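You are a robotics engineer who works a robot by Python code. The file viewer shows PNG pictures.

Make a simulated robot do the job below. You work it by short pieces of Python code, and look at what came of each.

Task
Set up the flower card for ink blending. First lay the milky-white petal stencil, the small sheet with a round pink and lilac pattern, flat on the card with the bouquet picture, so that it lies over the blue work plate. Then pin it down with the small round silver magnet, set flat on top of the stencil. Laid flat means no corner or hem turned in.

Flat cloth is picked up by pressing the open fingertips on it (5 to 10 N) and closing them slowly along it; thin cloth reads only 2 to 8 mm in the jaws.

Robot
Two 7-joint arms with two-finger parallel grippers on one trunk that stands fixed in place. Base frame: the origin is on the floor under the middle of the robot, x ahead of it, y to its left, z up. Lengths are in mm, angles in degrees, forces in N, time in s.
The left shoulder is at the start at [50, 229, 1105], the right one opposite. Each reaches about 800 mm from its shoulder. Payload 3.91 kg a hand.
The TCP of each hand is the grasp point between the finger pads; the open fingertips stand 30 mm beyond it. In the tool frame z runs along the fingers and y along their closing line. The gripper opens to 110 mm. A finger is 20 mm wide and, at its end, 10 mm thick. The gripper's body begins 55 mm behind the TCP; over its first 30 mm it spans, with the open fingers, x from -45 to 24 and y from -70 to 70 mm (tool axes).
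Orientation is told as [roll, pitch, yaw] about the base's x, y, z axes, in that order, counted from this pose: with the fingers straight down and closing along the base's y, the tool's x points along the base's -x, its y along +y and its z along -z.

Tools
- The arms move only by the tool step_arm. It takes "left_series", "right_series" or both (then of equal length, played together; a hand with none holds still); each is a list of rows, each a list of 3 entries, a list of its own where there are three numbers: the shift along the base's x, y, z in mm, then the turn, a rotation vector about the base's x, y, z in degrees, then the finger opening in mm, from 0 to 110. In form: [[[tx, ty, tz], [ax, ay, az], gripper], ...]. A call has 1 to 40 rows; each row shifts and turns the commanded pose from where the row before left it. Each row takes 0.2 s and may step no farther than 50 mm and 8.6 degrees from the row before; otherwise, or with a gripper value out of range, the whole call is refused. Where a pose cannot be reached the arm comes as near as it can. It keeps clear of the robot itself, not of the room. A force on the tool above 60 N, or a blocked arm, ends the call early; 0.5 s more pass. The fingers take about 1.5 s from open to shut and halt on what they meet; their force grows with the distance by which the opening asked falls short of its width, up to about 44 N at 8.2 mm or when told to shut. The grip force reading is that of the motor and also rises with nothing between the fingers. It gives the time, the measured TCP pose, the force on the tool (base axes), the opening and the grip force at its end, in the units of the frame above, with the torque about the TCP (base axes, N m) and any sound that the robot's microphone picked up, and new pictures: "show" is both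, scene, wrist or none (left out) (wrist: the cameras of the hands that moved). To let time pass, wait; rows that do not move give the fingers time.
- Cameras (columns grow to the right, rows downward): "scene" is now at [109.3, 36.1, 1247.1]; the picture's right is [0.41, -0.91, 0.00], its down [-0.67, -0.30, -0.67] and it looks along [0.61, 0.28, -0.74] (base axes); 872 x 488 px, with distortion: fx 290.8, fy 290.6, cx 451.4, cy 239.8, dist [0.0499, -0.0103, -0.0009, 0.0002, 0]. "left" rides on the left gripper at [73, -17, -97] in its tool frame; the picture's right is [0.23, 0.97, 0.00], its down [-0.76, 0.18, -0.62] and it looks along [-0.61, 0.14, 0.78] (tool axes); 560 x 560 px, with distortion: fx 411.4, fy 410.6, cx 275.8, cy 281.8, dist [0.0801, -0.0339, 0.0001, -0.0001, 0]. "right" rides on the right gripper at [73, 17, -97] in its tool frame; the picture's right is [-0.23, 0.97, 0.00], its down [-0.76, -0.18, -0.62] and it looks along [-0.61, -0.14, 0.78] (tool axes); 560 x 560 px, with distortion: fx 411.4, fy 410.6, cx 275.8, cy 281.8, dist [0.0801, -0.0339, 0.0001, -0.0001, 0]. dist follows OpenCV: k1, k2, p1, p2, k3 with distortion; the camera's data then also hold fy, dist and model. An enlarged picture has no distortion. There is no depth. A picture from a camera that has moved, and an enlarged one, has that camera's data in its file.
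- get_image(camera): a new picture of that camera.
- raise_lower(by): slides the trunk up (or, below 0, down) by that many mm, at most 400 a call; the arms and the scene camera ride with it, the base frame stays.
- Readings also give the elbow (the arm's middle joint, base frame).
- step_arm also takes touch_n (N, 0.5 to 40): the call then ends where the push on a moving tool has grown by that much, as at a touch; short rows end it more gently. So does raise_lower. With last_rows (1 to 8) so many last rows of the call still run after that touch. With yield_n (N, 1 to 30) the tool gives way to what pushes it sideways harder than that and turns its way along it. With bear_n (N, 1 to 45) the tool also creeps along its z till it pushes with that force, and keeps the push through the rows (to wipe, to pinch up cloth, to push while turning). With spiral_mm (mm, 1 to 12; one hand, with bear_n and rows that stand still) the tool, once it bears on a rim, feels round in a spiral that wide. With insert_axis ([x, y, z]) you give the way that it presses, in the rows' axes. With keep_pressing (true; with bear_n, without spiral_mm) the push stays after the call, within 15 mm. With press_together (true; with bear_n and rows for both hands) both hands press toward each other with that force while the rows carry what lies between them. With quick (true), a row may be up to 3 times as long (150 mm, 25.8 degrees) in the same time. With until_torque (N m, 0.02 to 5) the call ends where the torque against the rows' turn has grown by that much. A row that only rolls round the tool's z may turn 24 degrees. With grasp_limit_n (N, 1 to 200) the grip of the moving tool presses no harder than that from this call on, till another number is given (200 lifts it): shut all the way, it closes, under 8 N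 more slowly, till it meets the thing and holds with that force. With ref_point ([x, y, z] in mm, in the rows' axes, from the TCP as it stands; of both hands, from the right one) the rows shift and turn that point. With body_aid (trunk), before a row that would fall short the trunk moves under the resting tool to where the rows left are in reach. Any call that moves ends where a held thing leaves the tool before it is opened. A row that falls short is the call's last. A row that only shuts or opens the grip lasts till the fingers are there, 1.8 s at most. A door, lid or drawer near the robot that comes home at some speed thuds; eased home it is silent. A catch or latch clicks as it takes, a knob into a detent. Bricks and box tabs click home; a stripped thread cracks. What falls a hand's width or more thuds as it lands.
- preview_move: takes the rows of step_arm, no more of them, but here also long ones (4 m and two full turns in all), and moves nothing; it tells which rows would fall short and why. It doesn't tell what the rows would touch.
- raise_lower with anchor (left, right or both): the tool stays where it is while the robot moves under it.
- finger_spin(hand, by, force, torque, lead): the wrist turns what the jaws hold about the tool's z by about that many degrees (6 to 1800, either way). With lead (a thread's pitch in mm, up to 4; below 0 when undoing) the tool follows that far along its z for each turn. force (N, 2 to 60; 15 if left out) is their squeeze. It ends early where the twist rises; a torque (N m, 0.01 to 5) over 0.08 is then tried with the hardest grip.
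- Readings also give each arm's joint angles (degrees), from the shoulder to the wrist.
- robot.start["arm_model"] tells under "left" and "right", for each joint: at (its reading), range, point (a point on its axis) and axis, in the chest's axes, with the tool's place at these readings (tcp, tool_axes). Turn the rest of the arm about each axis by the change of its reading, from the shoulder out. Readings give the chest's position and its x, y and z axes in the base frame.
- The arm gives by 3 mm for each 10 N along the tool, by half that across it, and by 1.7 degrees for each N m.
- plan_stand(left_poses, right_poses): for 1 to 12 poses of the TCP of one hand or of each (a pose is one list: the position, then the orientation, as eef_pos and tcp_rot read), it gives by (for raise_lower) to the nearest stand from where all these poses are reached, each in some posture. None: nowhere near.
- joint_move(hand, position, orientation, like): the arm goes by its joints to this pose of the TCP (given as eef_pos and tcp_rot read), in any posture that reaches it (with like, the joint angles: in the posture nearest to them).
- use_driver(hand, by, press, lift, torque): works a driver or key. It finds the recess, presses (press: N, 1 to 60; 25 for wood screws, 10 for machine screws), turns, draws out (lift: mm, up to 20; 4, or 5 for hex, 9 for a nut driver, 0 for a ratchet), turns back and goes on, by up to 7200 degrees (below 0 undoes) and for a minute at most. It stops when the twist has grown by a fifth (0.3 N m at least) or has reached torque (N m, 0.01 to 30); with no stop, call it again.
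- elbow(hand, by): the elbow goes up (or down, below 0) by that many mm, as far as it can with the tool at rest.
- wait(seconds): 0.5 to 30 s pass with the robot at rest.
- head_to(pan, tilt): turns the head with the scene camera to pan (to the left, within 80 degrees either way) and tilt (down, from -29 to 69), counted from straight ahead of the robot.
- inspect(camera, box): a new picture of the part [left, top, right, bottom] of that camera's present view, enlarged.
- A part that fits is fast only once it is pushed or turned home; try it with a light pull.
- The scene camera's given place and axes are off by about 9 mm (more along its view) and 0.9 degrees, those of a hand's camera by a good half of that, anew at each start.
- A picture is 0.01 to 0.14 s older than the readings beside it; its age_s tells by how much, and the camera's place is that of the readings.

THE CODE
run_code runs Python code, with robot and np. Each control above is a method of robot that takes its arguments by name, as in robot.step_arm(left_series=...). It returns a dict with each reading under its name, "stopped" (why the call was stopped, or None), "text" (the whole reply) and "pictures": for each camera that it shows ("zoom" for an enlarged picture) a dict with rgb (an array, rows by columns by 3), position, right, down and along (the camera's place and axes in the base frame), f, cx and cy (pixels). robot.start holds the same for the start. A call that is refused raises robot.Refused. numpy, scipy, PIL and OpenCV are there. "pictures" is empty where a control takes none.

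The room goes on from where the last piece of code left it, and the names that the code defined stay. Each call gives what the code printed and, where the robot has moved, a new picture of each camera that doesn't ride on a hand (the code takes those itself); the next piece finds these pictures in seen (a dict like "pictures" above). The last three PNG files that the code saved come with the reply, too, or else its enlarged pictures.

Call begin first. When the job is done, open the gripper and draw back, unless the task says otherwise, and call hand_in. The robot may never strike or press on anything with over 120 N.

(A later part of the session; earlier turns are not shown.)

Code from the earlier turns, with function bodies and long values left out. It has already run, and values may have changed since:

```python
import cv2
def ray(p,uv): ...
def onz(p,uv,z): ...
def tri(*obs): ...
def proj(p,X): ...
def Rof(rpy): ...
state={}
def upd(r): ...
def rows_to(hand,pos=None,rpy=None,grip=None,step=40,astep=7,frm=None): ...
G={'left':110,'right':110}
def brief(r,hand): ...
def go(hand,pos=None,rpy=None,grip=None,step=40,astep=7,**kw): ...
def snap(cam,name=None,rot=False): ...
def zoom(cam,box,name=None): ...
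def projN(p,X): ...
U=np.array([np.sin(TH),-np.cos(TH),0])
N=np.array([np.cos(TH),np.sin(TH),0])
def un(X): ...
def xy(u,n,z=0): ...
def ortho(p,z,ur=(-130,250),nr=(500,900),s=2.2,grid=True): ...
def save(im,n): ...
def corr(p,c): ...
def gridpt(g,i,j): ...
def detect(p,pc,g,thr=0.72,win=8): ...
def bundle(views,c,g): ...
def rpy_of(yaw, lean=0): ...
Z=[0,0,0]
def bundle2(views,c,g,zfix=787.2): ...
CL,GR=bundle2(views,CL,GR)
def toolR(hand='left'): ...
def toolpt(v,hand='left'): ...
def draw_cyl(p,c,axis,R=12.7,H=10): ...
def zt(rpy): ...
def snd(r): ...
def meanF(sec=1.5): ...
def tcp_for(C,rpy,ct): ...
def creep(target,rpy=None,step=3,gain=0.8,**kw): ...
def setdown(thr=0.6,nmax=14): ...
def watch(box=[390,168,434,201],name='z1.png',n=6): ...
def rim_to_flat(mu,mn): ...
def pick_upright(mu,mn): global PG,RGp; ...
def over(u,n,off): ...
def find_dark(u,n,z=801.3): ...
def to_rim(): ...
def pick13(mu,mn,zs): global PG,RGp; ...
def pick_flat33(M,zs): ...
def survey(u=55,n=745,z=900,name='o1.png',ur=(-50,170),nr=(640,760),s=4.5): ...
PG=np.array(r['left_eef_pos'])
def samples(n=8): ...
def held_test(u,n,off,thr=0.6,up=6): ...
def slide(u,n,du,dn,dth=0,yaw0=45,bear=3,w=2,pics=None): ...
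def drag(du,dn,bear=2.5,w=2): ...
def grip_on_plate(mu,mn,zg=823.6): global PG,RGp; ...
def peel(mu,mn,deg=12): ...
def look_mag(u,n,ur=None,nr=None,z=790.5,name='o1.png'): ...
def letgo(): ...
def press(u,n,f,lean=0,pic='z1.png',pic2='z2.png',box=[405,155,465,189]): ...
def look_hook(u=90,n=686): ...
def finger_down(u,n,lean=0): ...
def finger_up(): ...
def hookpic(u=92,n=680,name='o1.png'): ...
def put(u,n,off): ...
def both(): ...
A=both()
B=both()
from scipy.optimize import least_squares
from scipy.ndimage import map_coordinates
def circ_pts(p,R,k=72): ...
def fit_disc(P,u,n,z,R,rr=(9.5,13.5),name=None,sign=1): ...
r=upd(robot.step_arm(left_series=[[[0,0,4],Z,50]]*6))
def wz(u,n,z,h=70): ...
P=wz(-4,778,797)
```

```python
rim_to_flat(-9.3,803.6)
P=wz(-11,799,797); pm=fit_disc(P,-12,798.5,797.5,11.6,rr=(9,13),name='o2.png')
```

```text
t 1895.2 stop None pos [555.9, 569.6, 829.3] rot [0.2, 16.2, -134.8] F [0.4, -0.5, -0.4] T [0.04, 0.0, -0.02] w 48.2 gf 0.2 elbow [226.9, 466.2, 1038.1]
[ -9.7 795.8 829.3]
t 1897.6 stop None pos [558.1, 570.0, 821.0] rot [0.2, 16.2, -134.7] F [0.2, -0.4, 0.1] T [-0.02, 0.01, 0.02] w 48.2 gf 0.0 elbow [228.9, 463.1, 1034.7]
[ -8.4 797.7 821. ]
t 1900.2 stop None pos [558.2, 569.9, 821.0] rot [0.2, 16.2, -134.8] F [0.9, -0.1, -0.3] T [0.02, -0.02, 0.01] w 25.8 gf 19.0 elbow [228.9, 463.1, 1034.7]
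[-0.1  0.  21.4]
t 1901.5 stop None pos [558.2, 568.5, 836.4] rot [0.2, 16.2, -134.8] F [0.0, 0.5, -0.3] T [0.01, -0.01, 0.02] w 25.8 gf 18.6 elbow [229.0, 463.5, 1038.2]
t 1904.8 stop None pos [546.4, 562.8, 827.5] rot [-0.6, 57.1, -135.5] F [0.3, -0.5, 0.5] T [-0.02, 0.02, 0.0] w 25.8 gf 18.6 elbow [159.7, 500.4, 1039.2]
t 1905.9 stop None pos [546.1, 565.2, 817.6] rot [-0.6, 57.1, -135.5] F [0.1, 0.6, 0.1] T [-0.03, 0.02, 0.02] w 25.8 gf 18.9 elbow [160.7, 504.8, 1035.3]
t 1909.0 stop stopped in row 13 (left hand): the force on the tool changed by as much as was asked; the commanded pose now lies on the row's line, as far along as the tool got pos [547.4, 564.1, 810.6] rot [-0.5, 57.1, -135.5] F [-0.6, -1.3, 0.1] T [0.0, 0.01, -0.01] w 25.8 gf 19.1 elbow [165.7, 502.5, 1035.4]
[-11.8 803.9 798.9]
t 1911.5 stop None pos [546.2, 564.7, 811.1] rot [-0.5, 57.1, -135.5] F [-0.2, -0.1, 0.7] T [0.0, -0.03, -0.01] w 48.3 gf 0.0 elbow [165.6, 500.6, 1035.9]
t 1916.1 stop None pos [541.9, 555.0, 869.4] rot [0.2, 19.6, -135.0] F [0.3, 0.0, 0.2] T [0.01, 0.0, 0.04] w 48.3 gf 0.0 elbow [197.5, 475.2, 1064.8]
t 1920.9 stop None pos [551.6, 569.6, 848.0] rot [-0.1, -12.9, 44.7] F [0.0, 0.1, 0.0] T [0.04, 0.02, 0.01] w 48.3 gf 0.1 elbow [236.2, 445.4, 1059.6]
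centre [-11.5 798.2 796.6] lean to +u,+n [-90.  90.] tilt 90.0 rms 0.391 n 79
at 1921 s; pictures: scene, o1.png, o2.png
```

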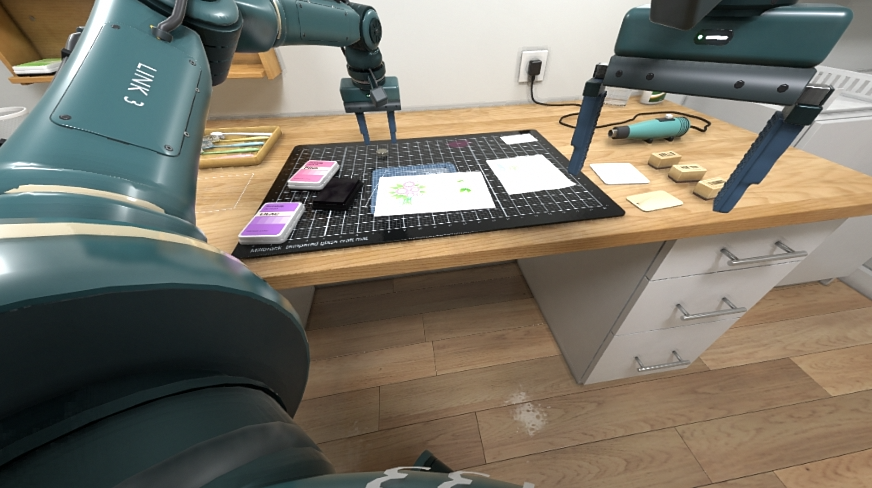

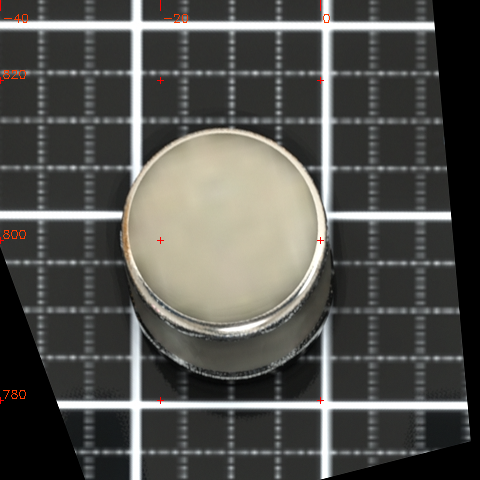

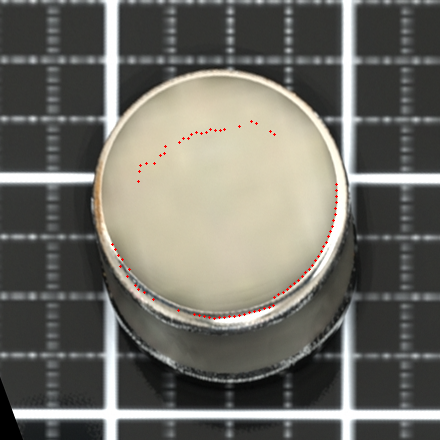

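```python
pm=fit_disc(P,-12,801,797.5,11.6,rr=(10.4,12.8),name='o2.png')
off=pick_upright(-12,801.3); print(off,un(PG))
r=go('left',xy(10,572,856),rpy_of(45,13),step=10); snd(r)
look_mag(12,566,z=791,ur=(-35,65),nr=(535,600))
```

```text
centre [-11.8 799.5 799.7] lean to +u,+n [0. 0.] tilt 0.0 rms 0.02 n 104
t 1921.9 stop None pos [553.4, 573.1, 837.3] rot [0.1, -13.0, 45.3] F [0.3, -0.4, -1.1] T [0.01, 0.02, 0.03] w 48.3 gf 0.0 elbow [242.0, 447.7, 1053.4]
t 1923.1 stop None pos [554.4, 572.1, 827.2] rot [0.1, -13.0, 45.3] F [-0.2, -0.8, 0.4] T [0.0, -0.02, 0.0] w 48.3 gf 0.0 elbow [241.5, 446.3, 1054.0]
[-12.5 796.6 827.2]
t 1925.1 stop None pos [554.8, 573.7, 821.1] rot [0.1, -13.0, 45.3] F [0.0, 0.2, -0.9] T [0.02, -0.02, 0.02] w 48.3 gf 0.1 elbow [241.9, 446.2, 1049.1]
[-13.4 798.  821.1]
t 1927.9 stop None pos [554.8, 573.8, 821.2] rot [0.1, -13.0, 45.3] F [0.8, 0.3, -0.3] T [0.01, 0.0, 0.03] w 26.0 gf 15.3 elbow [241.9, 446.2, 1049.1]
t 1929.6 stop None pos [555.4, 573.9, 844.2] rot [0.1, -13.0, 45.3] F [-0.1, -0.1, 0.0] T [0.0, 0.01, 0.03] w 26.0 gf 15.3 elbow [241.8, 444.0, 1056.5]
[1.  3.3] [-13.4 798.  821.2]
t 1934.5 stop None pos [411.0, 396.7, 855.9] rot [0.0, -13.2, 44.7] F [-1.1, 0.7, 0.0] T [0.02, 0.0, 0.02] w 26.0 gf 15.5 elbow [112.1, 459.9, 1142.6]
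at 1934 s; pictures: scene, o2.png, o1.png
```

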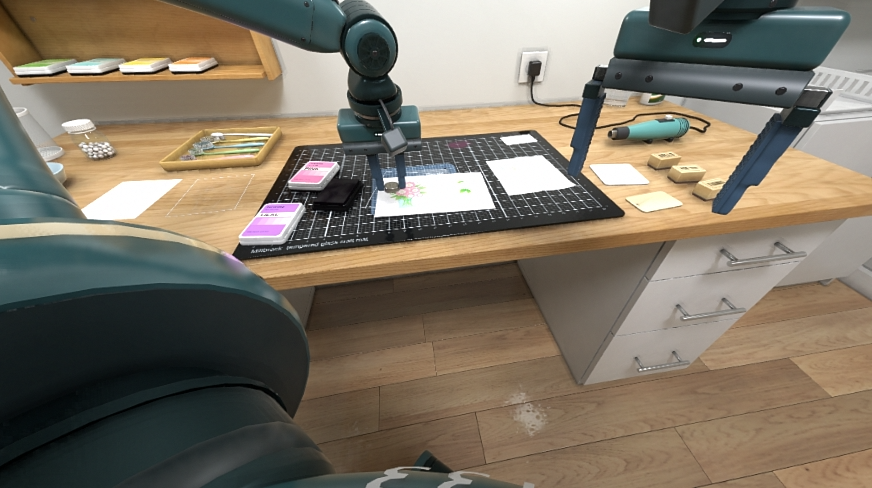

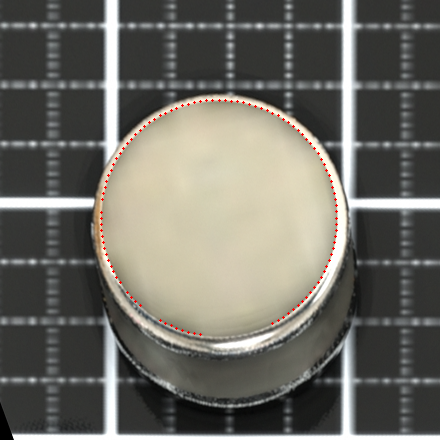

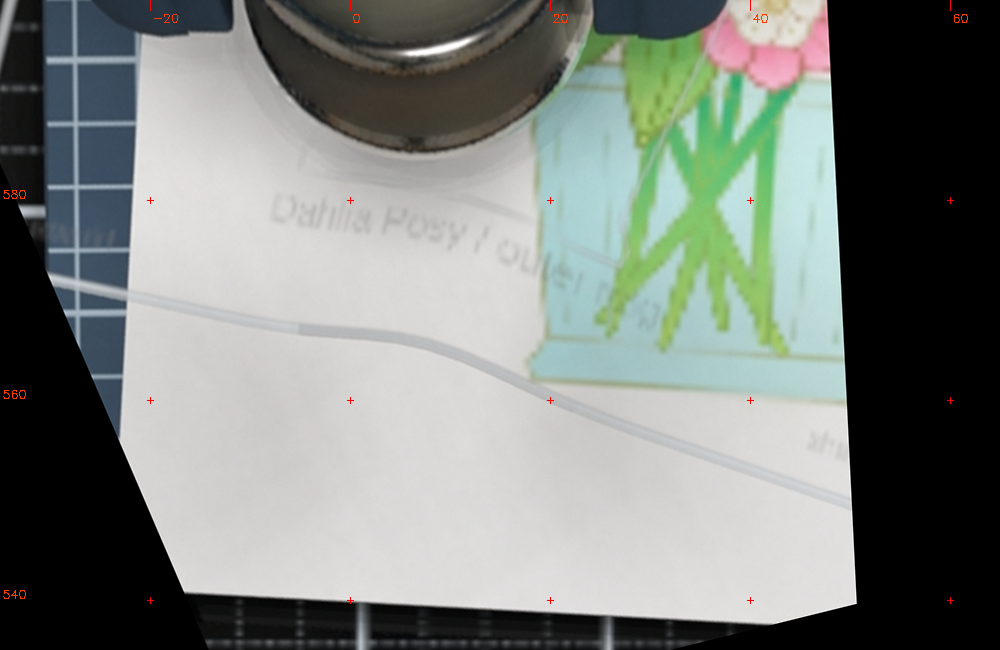

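```python
def put_crease(u,n,off):
    tu,tn=u-off[0],n-off[1]
    r=go('left',xy(tu,tn,840),rpy_of(45,13),step=5,astep=2)
    r=creep(xy(tu,tn,834),step=2,gain=0.7)
    r=creep(xy(tu,tn,829),step=1.5,gain=0.6)
    print(setdown(0.8,16))
    P=wz(u,n,798); p0=fit_disc(P,u,n,801.5,11.8,rr=(10.0,13.0),name='o1.png')
    return p0
p0=put_crease(10.8,571.5,off)
```

```text
t 1935.7 stop None pos [410.0, 394.9, 841.0] rot [0.1, -13.1, 45.2] F [0.1, -0.7, 0.6] T [0.05, 0.02, -0.01] w 26.0 gf 14.7 elbow [116.1, 459.3, 1138.5]
t 1937.0 stop None pos [407.0, 394.4, 832.5] rot [0.0, -13.1, 45.2] F [-0.4, 0.2, -1.1] T [0.03, 0.03, -0.01] w 26.0 gf 15.2 elbow [119.1, 461.1, 1135.9]
[  8.9 566.7 832.5]
t 1938.1 stop None pos [407.6, 393.4, 829.0] rot [0.1, -13.1, 45.2] F [0.0, -1.0, -0.6] T [-0.01, -0.03, 0.0] w 26.0 gf 15.2 elbow [122.2, 462.2, 1136.7]
[ 10.  566.4 829. ]
[ 10.1 566.5 829.2] [0.03, -0.1, -0.24]
[  9.9 567.1 828.4] [0.0, 0.06, -0.41]
[  9.9 567.1 828.4] [0.2, -0.05, 0.15]
[  9.5 566.4 826.9] [0.17, -0.12, -0.03]
[  9.8 566.9 827.3] [0.08, 0.17, 0.23]
[  9.8 566.9 827.3] [0.11, -0.05, 0.06]
[ 10.  566.3 825.5] [0.13, 0.11, 0.11]
[ 10.3 565.6 824.5] [0.22, 0.46, 0.91]
True
centre [  9.  586.8 785.9] lean to +u,+n [ 1.2 -0.5] tilt 1.3 rms 0.355 n 86
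at 1951 s; pictures: scene, o1.png
```

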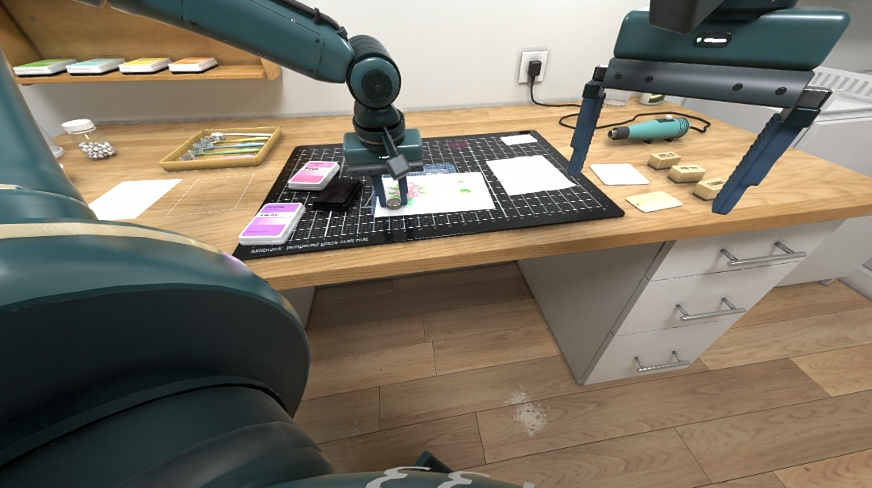

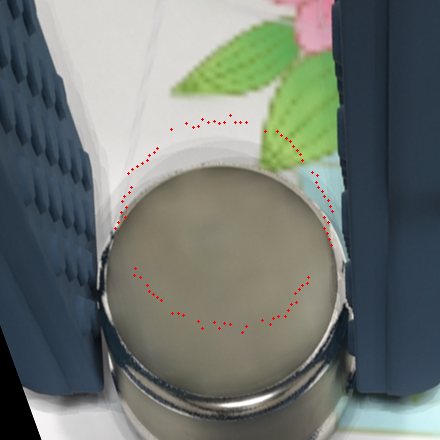

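```python
r=upd(robot.step_arm(left_series=[[[0,0,1.5],Z,15]]*6)); snd(r)
r=creep(xy(10.8,571.3,833),step=1.5,gain=1.0)
r=creep(xy(10.8,571.3,828.5),step=1.5,gain=0.6)
print(setdown(0.7,16))
t=un(state['left_eef_pos'])
P=wz(t[0],t[1],798); p0=fit_disc(P,t[0]+0.3,t[1]-0.4,801.5,11.8,rr=(10.4,12.8),name='o1.png')
```

```text
t 1953.1 stop None pos [411.8, 395.2, 832.7] rot [0.0, -13.1, 45.2] F [-0.4, 0.6, -0.1] T [-0.03, 0.02, -0.02] w 26.0 gf 15.1 elbow [121.1, 464.2, 1135.5]
[ 11.7 570.6 832.7]
t 1954.2 stop None pos [411.8, 395.5, 829.4] rot [0.0, -13.1, 45.2] F [0.3, -0.2, -0.7] T [0.01, -0.01, 0.02] w 26.0 gf 15.5 elbow [126.3, 460.8, 1137.9]
[ 11.5 570.8 829.4]
[ 11.6 572.5 828.9] [0.36, -0.21, 0.0]
[ 10.7 572.  826.7] [-0.15, 0.42, 0.03]
[ 10.7 571.4 826.6] [-0.15, -0.1, -0.17]
[ 13.4 571.2 825.5] [-0.07, -0.23, 0.11]
[ 11.3 570.9 826.5] [0.14, 0.06, 0.64]
True
centre [ 11.2 571.2 800.2] lean to +u,+n [6.1 3.7] tilt 7.2 rms 0.43 n 90
at 1963 s; pictures: scene, o1.png
```

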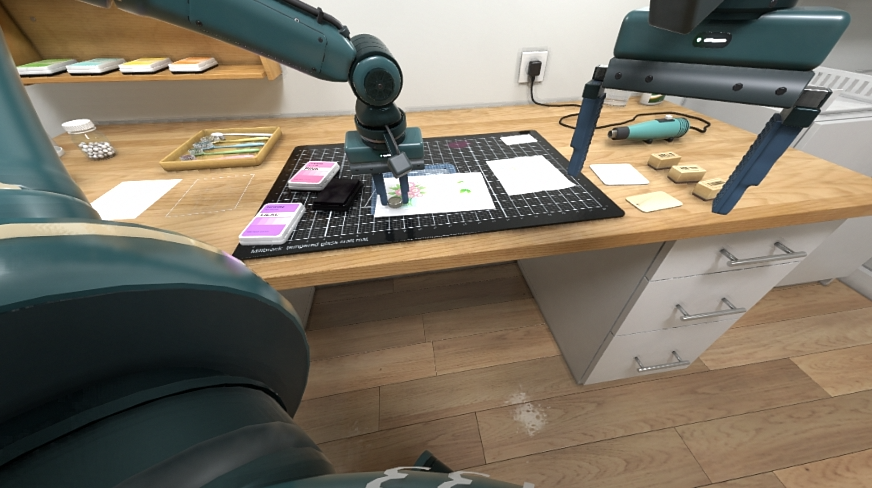

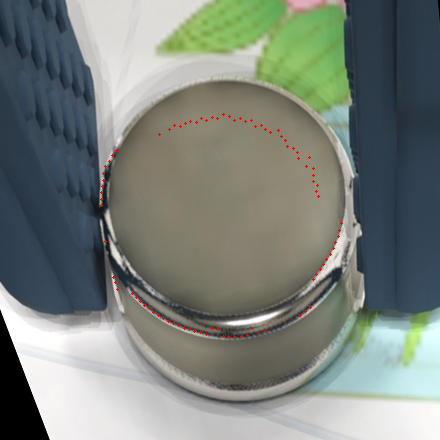

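```python
r=upd(robot.step_arm(left_series=[[[0,0,0.5],Z,15]]*3)); print(un(state['left_eef_pos']),meanF(1.5))
r=upd(robot.step_arm(left_series=[[Z,Z,w] for w in (20,24,31,31,31)])); snd(r); G['left']=31; brief(r,'left')
watch([375,185,415,215])
```

```text
[ 11.4 571.1 826.5] [ 0.  -0.1 -0.2]
t 1966.6 stop None pos [411.9, 395.8, 826.5] rot [0.0, -13.1, 45.2] F [-0.1, -0.4, -0.4] T [0.01, 0.0, 0.01] w 31.1 gf 0.1 elbow [124.0, 462.1, 1133.4]
at 1970 s; pictures: scene, z1.png
```

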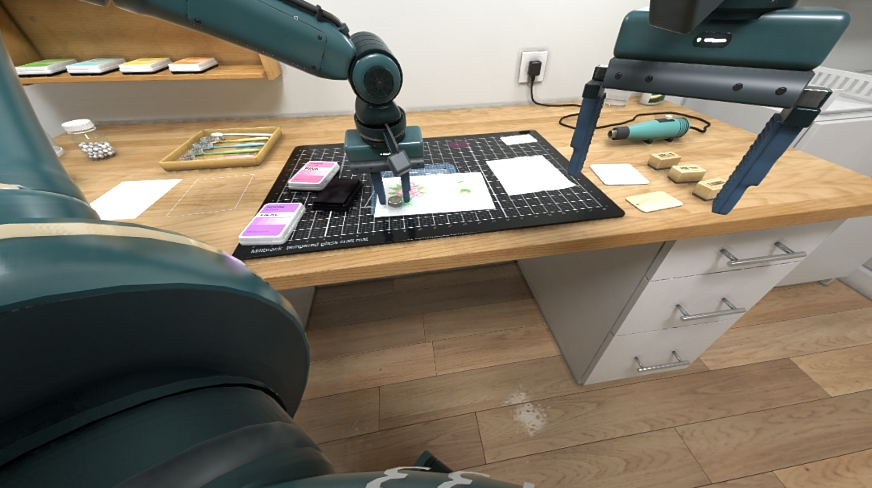

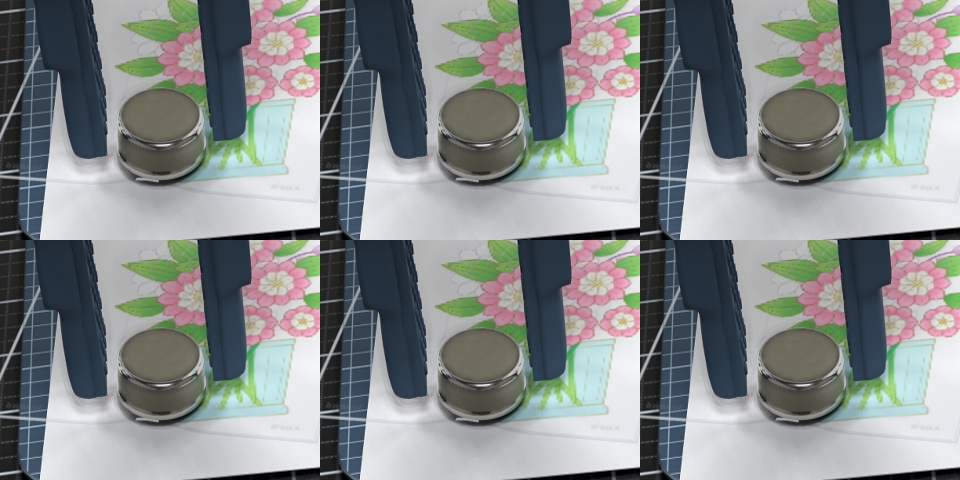

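```python
r=upd(robot.step_arm(left_series=[[Z,Z,w] for w in (35,39,39)])); snd(r); G['left']=39
r=upd(robot.wait(seconds=4)); snd(r)
P=wz(13,572,799)
save(ortho(P,802.5,(-9,35),(550,594),10),'o2.png')
zoom('scene',[375,185,415,215],'z1.png')
```

```text
at 1975 s; pictures: scene, o2.png, z1.png
```

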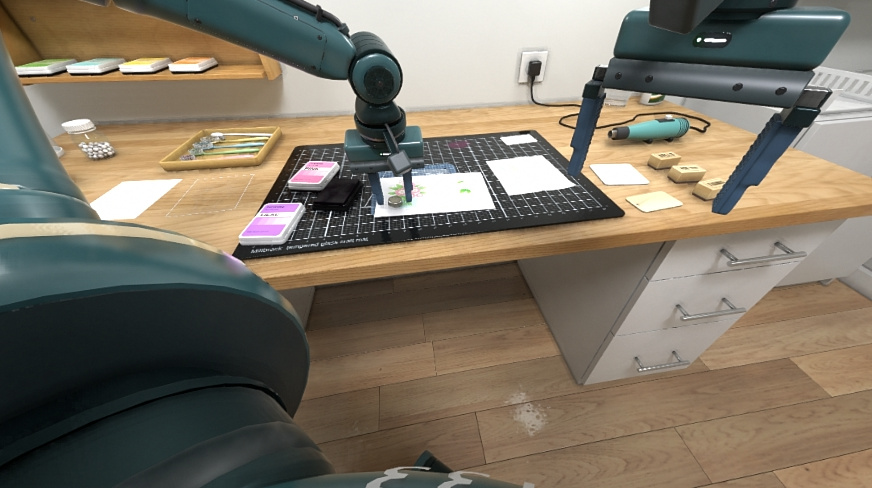

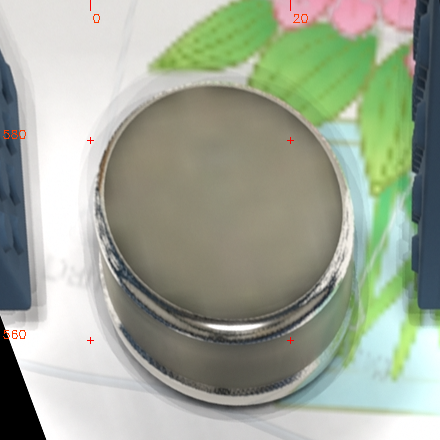

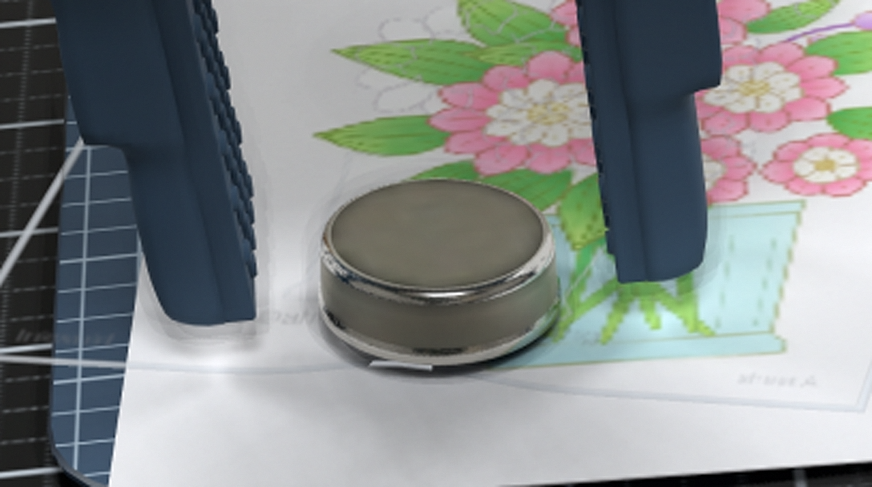

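```python
p1=fit_disc(P,13.2,573.8,802.5,11.8,rr=(10.6,12.8),name='o1.png')
r=upd(robot.wait(seconds=30)); snd(r)
P=wz(13,572,799); p2=fit_disc(P,13.2,573.8,802.5,11.8,rr=(10.6,12.8),name='o2.png')
```

```text
centre [ 13.4 573.3 802.7] lean to +u,+n [ 4.9 -0.9] tilt 5.0 rms 0.054 n 90
centre [ 13.4 573.3 802.7] lean to +u,+n [ 5.  -0.9] tilt 5.1 rms 0.055 n 90
at 2005 s; pictures: scene, o1.png, o2.png
```

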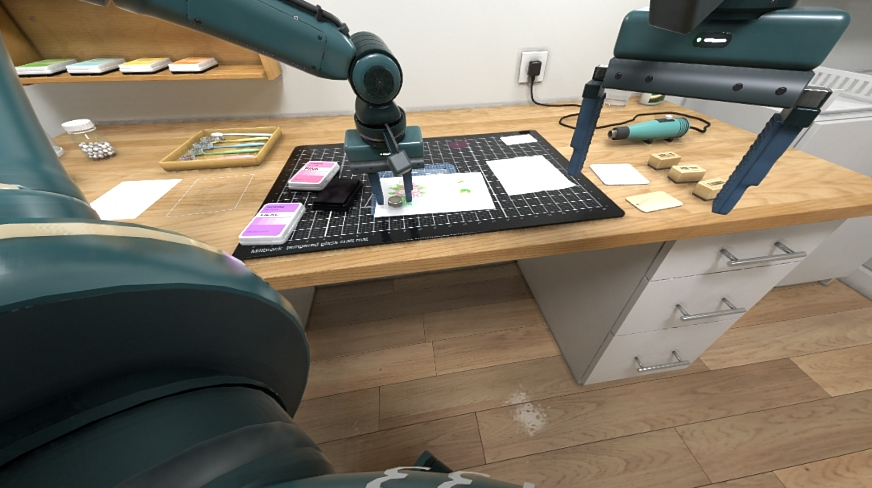

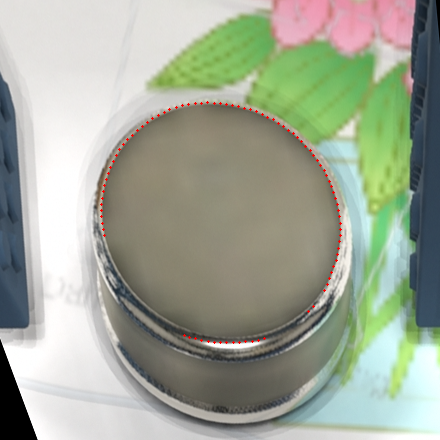

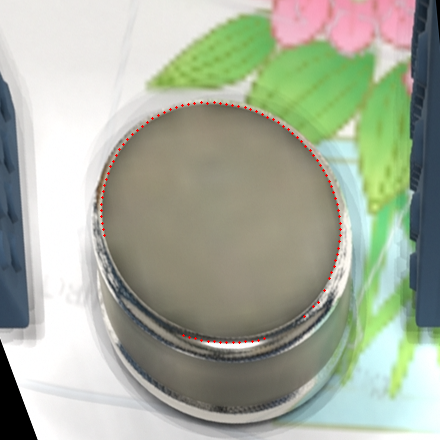

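```python
r=upd(robot.step_arm(left_series=[[(0.6*U+0.4*N+np.array([0,0,-0.25])).tolist(),Z,39]]*3+[[Z,Z,39]]))
r=upd(robot.step_arm(left_series=[[Z,Z,w] for w in (35,31,28,25,21,15,15)],grasp_limit_n=18)); brief(r,'left'); snd(r); G['left']=15
print(un(r['left_eef_pos']))
r=upd(robot.step_arm(left_series=[[[0,0,3],Z,15]]*7)); snd(r); assert r['left_width']>24
r=go('left',xy(17,712,850),rpy_of(45,13),step=10); snd(r); assert r['left_width']>24
look_mag(12,700,ur=(-30,60),nr=(668,740))
P=wz(17,713,822); t=un(state['left_eef_pos']); print(t)
pm=fit_disc(P,t[0]+0.3,t[1]+1.5,t[2]-23.5,11.8,rr=(10.2,12.8),name='o2.png')
```

```text
t 2007.6 stop None pos [414.2, 395.3, 827.2] rot [0.1, -13.1, 45.2] F [-0.7, -0.8, 1.0] T [-0.03, -0.03, -0.01] w 25.7 gf 14.6 elbow [126.1, 460.4, 1137.4]
[ 13.4 572.4 827.2]
t 2012.4 stop None pos [516.3, 492.5, 849.1] rot [0.0, -12.9, 44.6] F [0.2, -0.1, 0.2] T [0.0, -0.02, 0.0] w 25.7 gf 15.1 elbow [193.5, 453.9, 1101.1]
[ 16.8 713.3 849.1]
centre [ 13.3 724.2 814.7] lean to +u,+n [-6.  -4.1] tilt 7.2 rms 0.514 n 101
at 2012 s; pictures: scene, o1.png, o2.png
```

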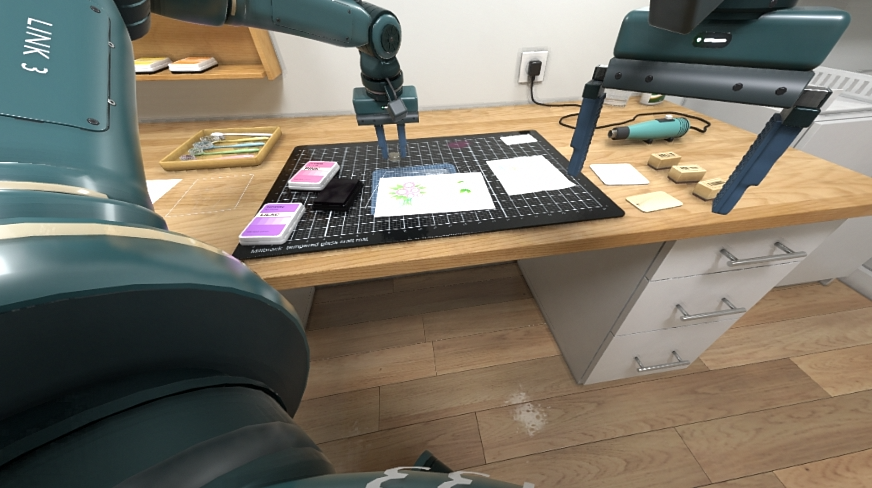

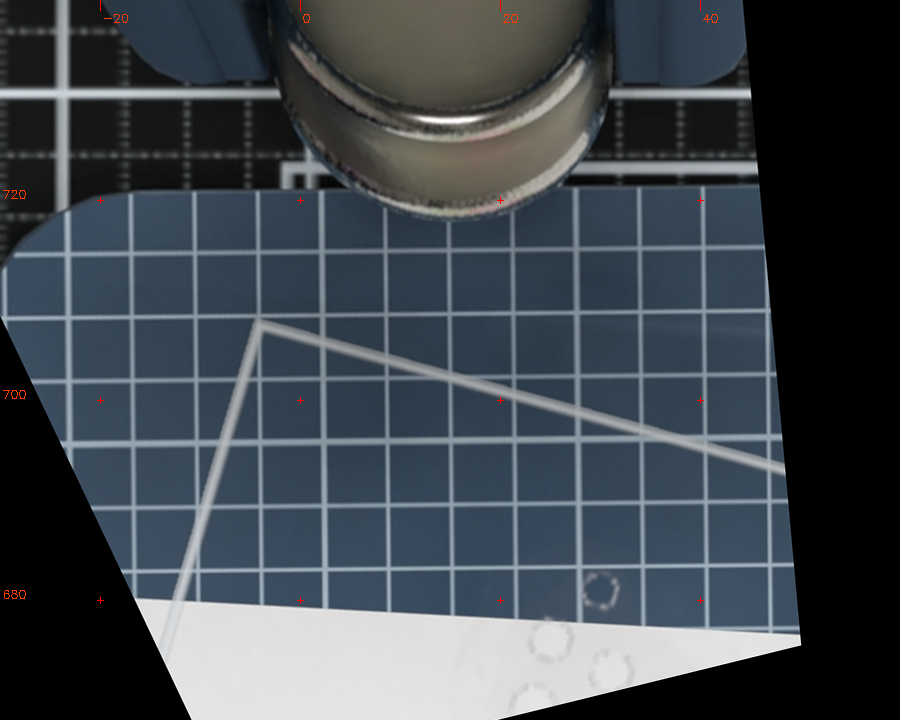

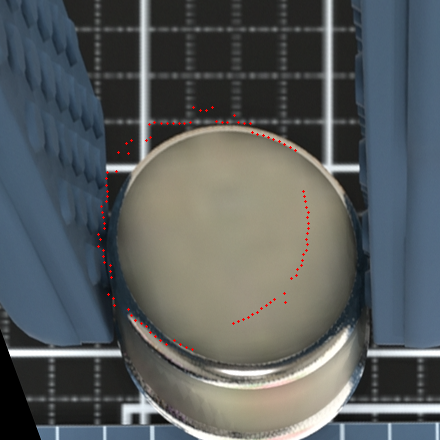

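```python
r=go('left',xy(13.8,711.5,838),rpy_of(45,13),step=4,astep=2)
r=creep(xy(13.8,711.5,832),step=2,gain=0.7)
r=creep(xy(13.8,711.5,828.5),step=1.5,gain=0.6)
print(setdown(0.6,16))
look_mag(14,704)
```

```text
t 2013.3 stop None pos [514.3, 492.2, 841.1] rot [0.1, -12.9, 45.1] F [-0.6, 0.1, -0.9] T [0.01, -0.01, -0.01] w 25.7 gf 15.0 elbow [191.5, 458.2, 1098.3]
t 2014.8 stop None pos [511.8, 495.0, 831.2] rot [0.1, -13.0, 45.1] F [-0.8, -0.5, -0.1] T [-0.01, 0.0, -0.03] w 25.7 gf 15.3 elbow [193.9, 457.4, 1095.2]
[ 11.9 711.9 831.2]
t 2015.7 stop None pos [511.7, 492.7, 827.5] rot [0.1, -13.0, 45.1] F [0.0, 0.3, 0.4] T [0.03, 0.02, 0.0] w 25.7 gf 15.6 elbow [193.7, 456.0, 1098.8]
[ 13.4 710.2 827.5]
[ 13.4 710.2 827.5] [0.05, -0.1, -0.36]
[ 14.2 710.7 826.6] [0.25, 0.13, -0.28]
[ 13.6 709.4 826.5] [0.07, 0.26, -0.34]
[ 13.6 709.3 826.5] [0.0, 0.17, -0.07]
[ 13.6 709.3 825.9] [0.1, 0.24, 1.17]
True
at 2023 s; pictures: scene, o1.png
```

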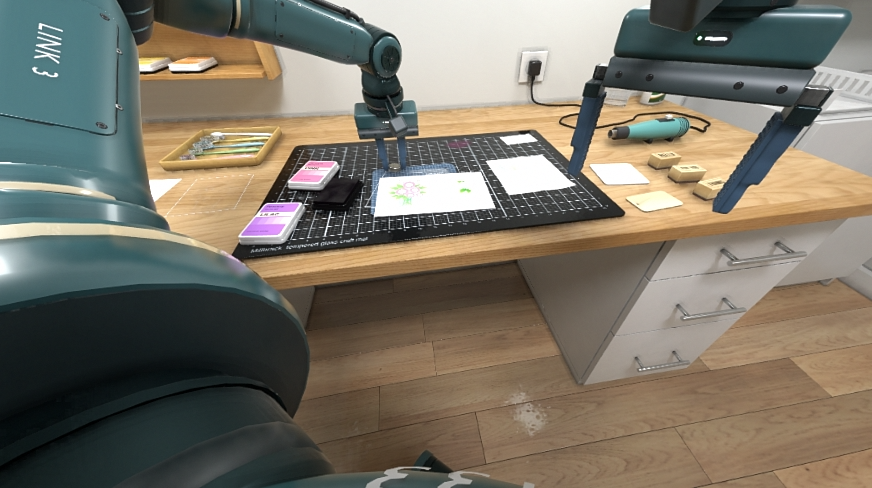

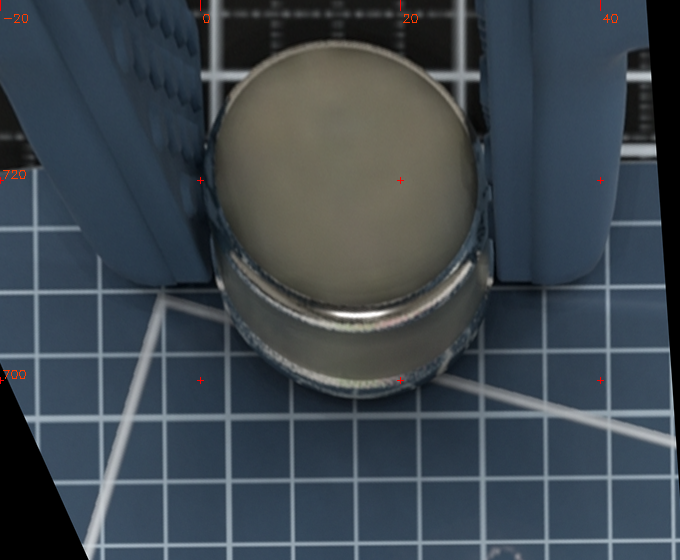

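```python
r=upd(robot.step_arm(left_series=[[Z,Z,w] for w in (20,24,31,31,31)])); snd(r); G['left']=31
r=upd(robot.wait(seconds=3)); snd(r)
a=zoom('scene',[374,152,414,182],'z2.png')
r=upd(robot.step_arm(left_series=[[Z,Z,w] for w in (35,40,46,50,50)])); snd(r); G['left']=50
r=upd(robot.step_arm(left_series=[[[0,0,4],Z,50]]*5+[[[0,0,8],Z,50]]*3)); snd(r)
ps=zoom('scene',[360,150,500,222],'z1.png')
save(ortho(ps,791,(-55,215),(535,760),3.6),'o2.png')
```

```text
at 2031 s; pictures: scene, z2.png, z1.png, o2.png
```

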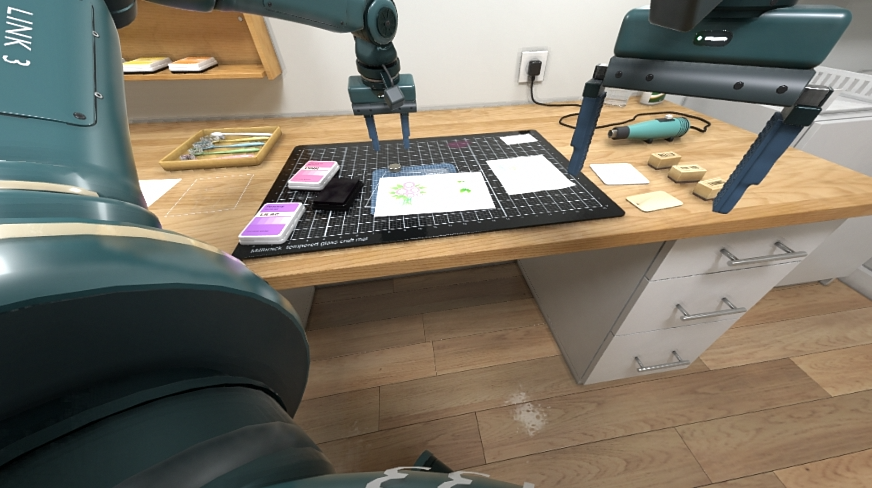

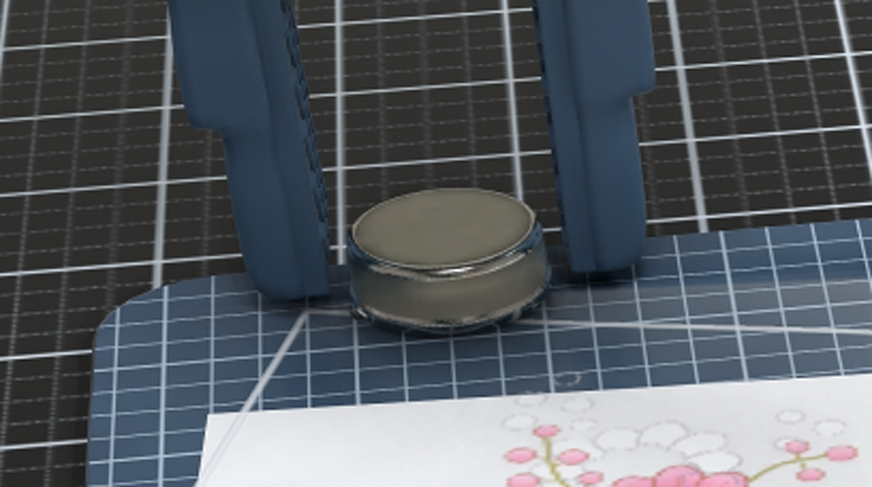

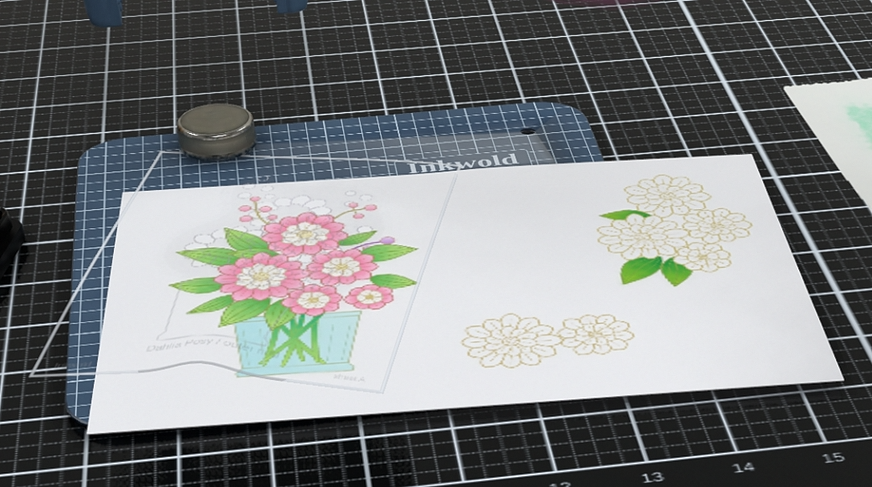

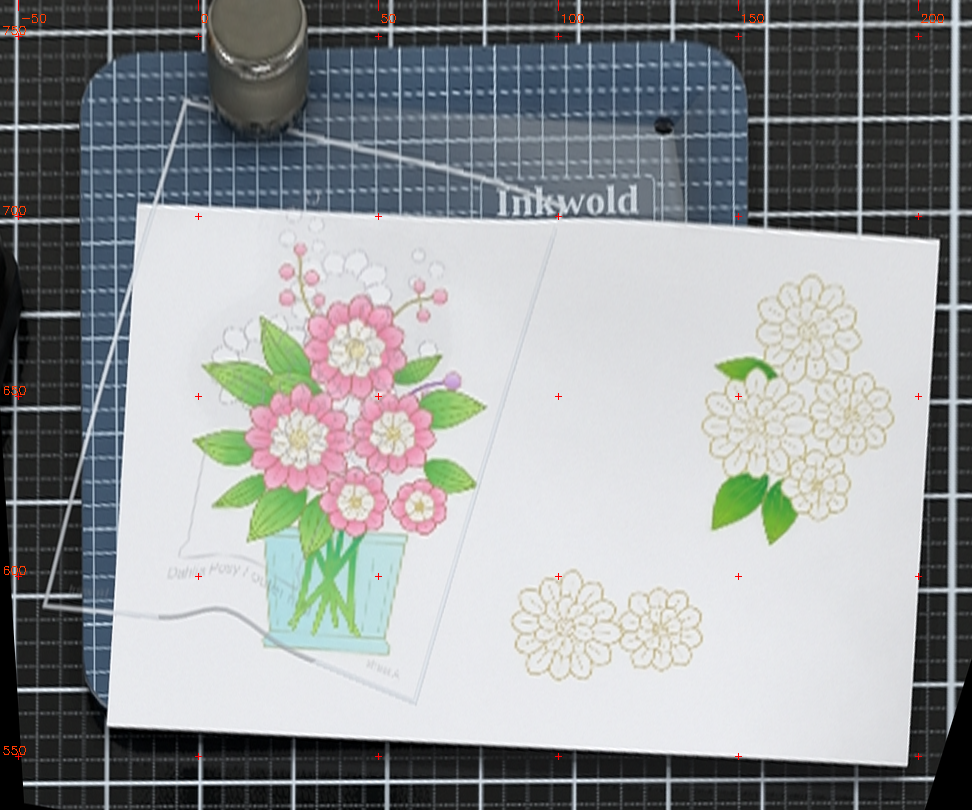

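```python
finger_down(126,572)
drag(6.5,14,bear=2.5)
ps=zoom('scene',[360,150,500,222],'z1.png')
save(ortho(ps,791,(-55,215),(535,760),3.6),'o2.png')
```

```text
t 2036.3 stop None pos [494.2, 314.7, 849.6] rot [0.5, 0.3, 45.1] F [0.2, 0.6, 0.2] T [-0.01, -0.02, -0.02] w 0.0 gf 4.7 elbow [223.6, 430.9, 1104.3]
t 2039.4 stop None pos [493.2, 315.4, 831.5] rot [0.5, 0.3, 45.1] F [0.1, -0.8, 0.2] T [-0.01, 0.01, 0.01] w 0.0 gf 4.9 elbow [229.1, 431.8, 1097.7]
[125.7 571.8 831.5]
t 2040.7 stop None pos [492.8, 314.6, 826.2] rot [0.5, 0.3, 45.1] F [0.6, 0.7, -0.2] T [0.0, -0.02, 0.02] w 0.0 gf 4.9 elbow [230.4, 430.4, 1096.5]
[126.  570.9 826.2]
[127.3 571.7 821.7]
t 2050.6 stop None pos [508.9, 319.7, 820.7] rot [0.2, 0.3, 45.1] F [-0.4, -0.7, 2.2] T [0.04, -0.04, 0.0] w 0.0 gf 4.5 elbow [238.3, 426.5, 1089.3]
[127.3 571.7 821.7] [133.8 585.9 820.7]
at 2051 s; pictures: scene, z1.png, o2.png
```

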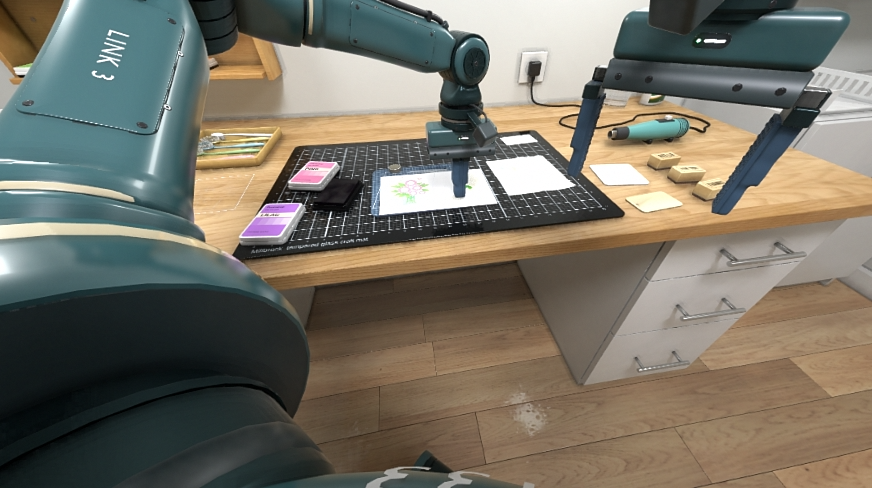

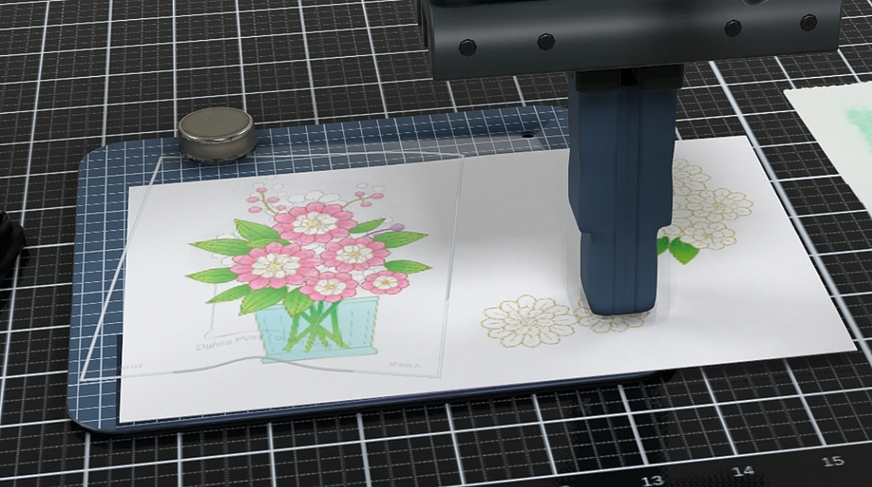

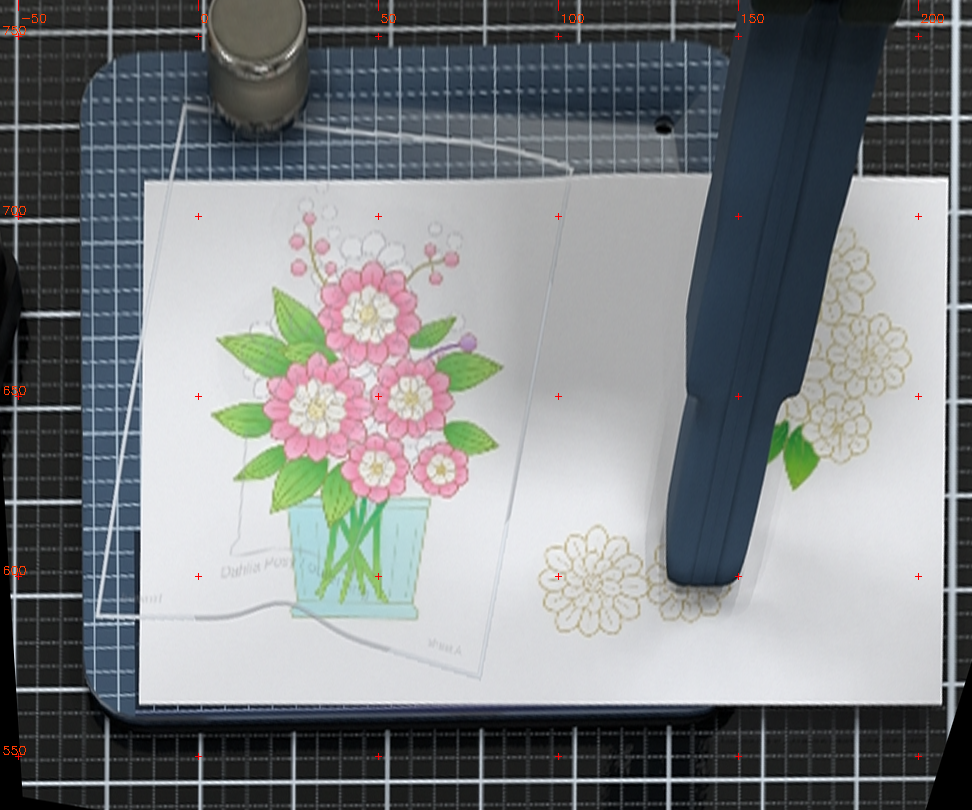

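```python
drag(0.5,6,bear=2.5)
ps=zoom('scene',[360,150,500,222],'z1.png')
zoom('scene',[415,160,455,182],'z2.png')
```

```text
t 2054.6 stop None pos [512.0, 323.8, 821.6] rot [0.3, 0.4, 45.2] F [-1.4, -1.6, 3.1] T [-0.04, -0.04, -0.01] w 0.0 gf 5.0 elbow [240.6, 427.1, 1087.2]
[133.8 585.9 820.7] [133.1 591.  821.6]
at 2055 s; pictures: scene, z1.png, z2.png
```

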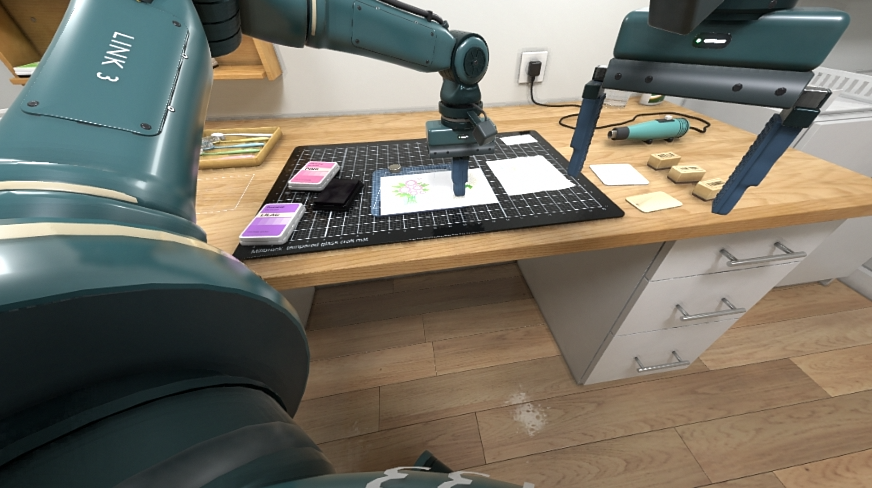

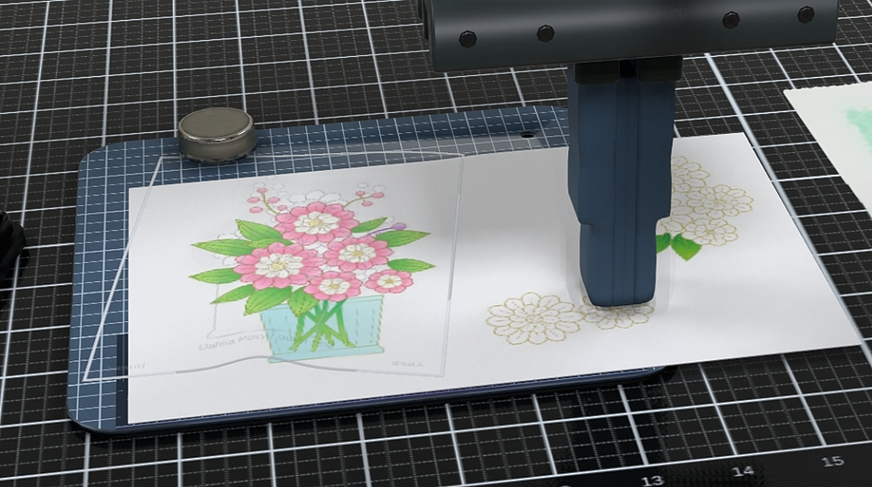

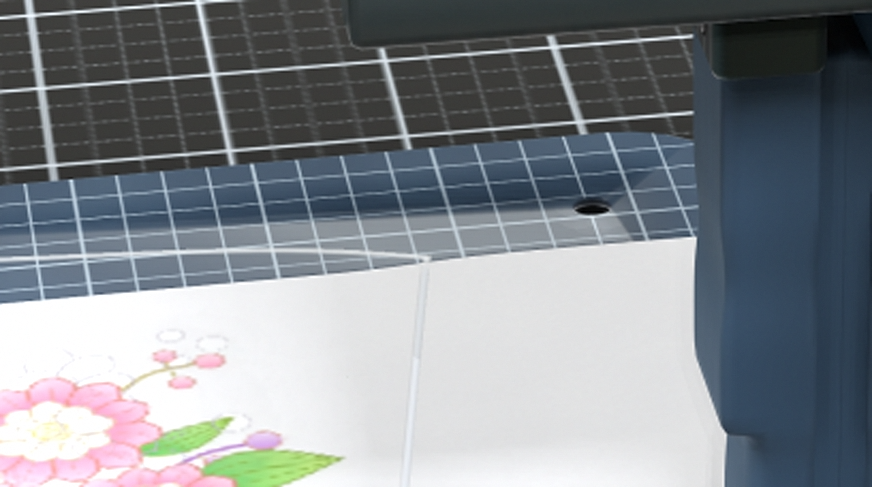

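```python
finger_up()
look_hook(99,690)
ps=zoom('scene',[360,150,500,222],'z1.png')
```

```text
t 2060.3 stop None pos [559.7, 422.4, 851.7] rot [-0.1, -20.1, 45.2] F [-0.3, -0.8, 0.0] T [0.01, -0.03, -0.01] w 60.4 gf 0.0 elbow [226.9, 434.7, 1096.2]
at 2061 s; pictures: scene, o1.png, z1.png
```

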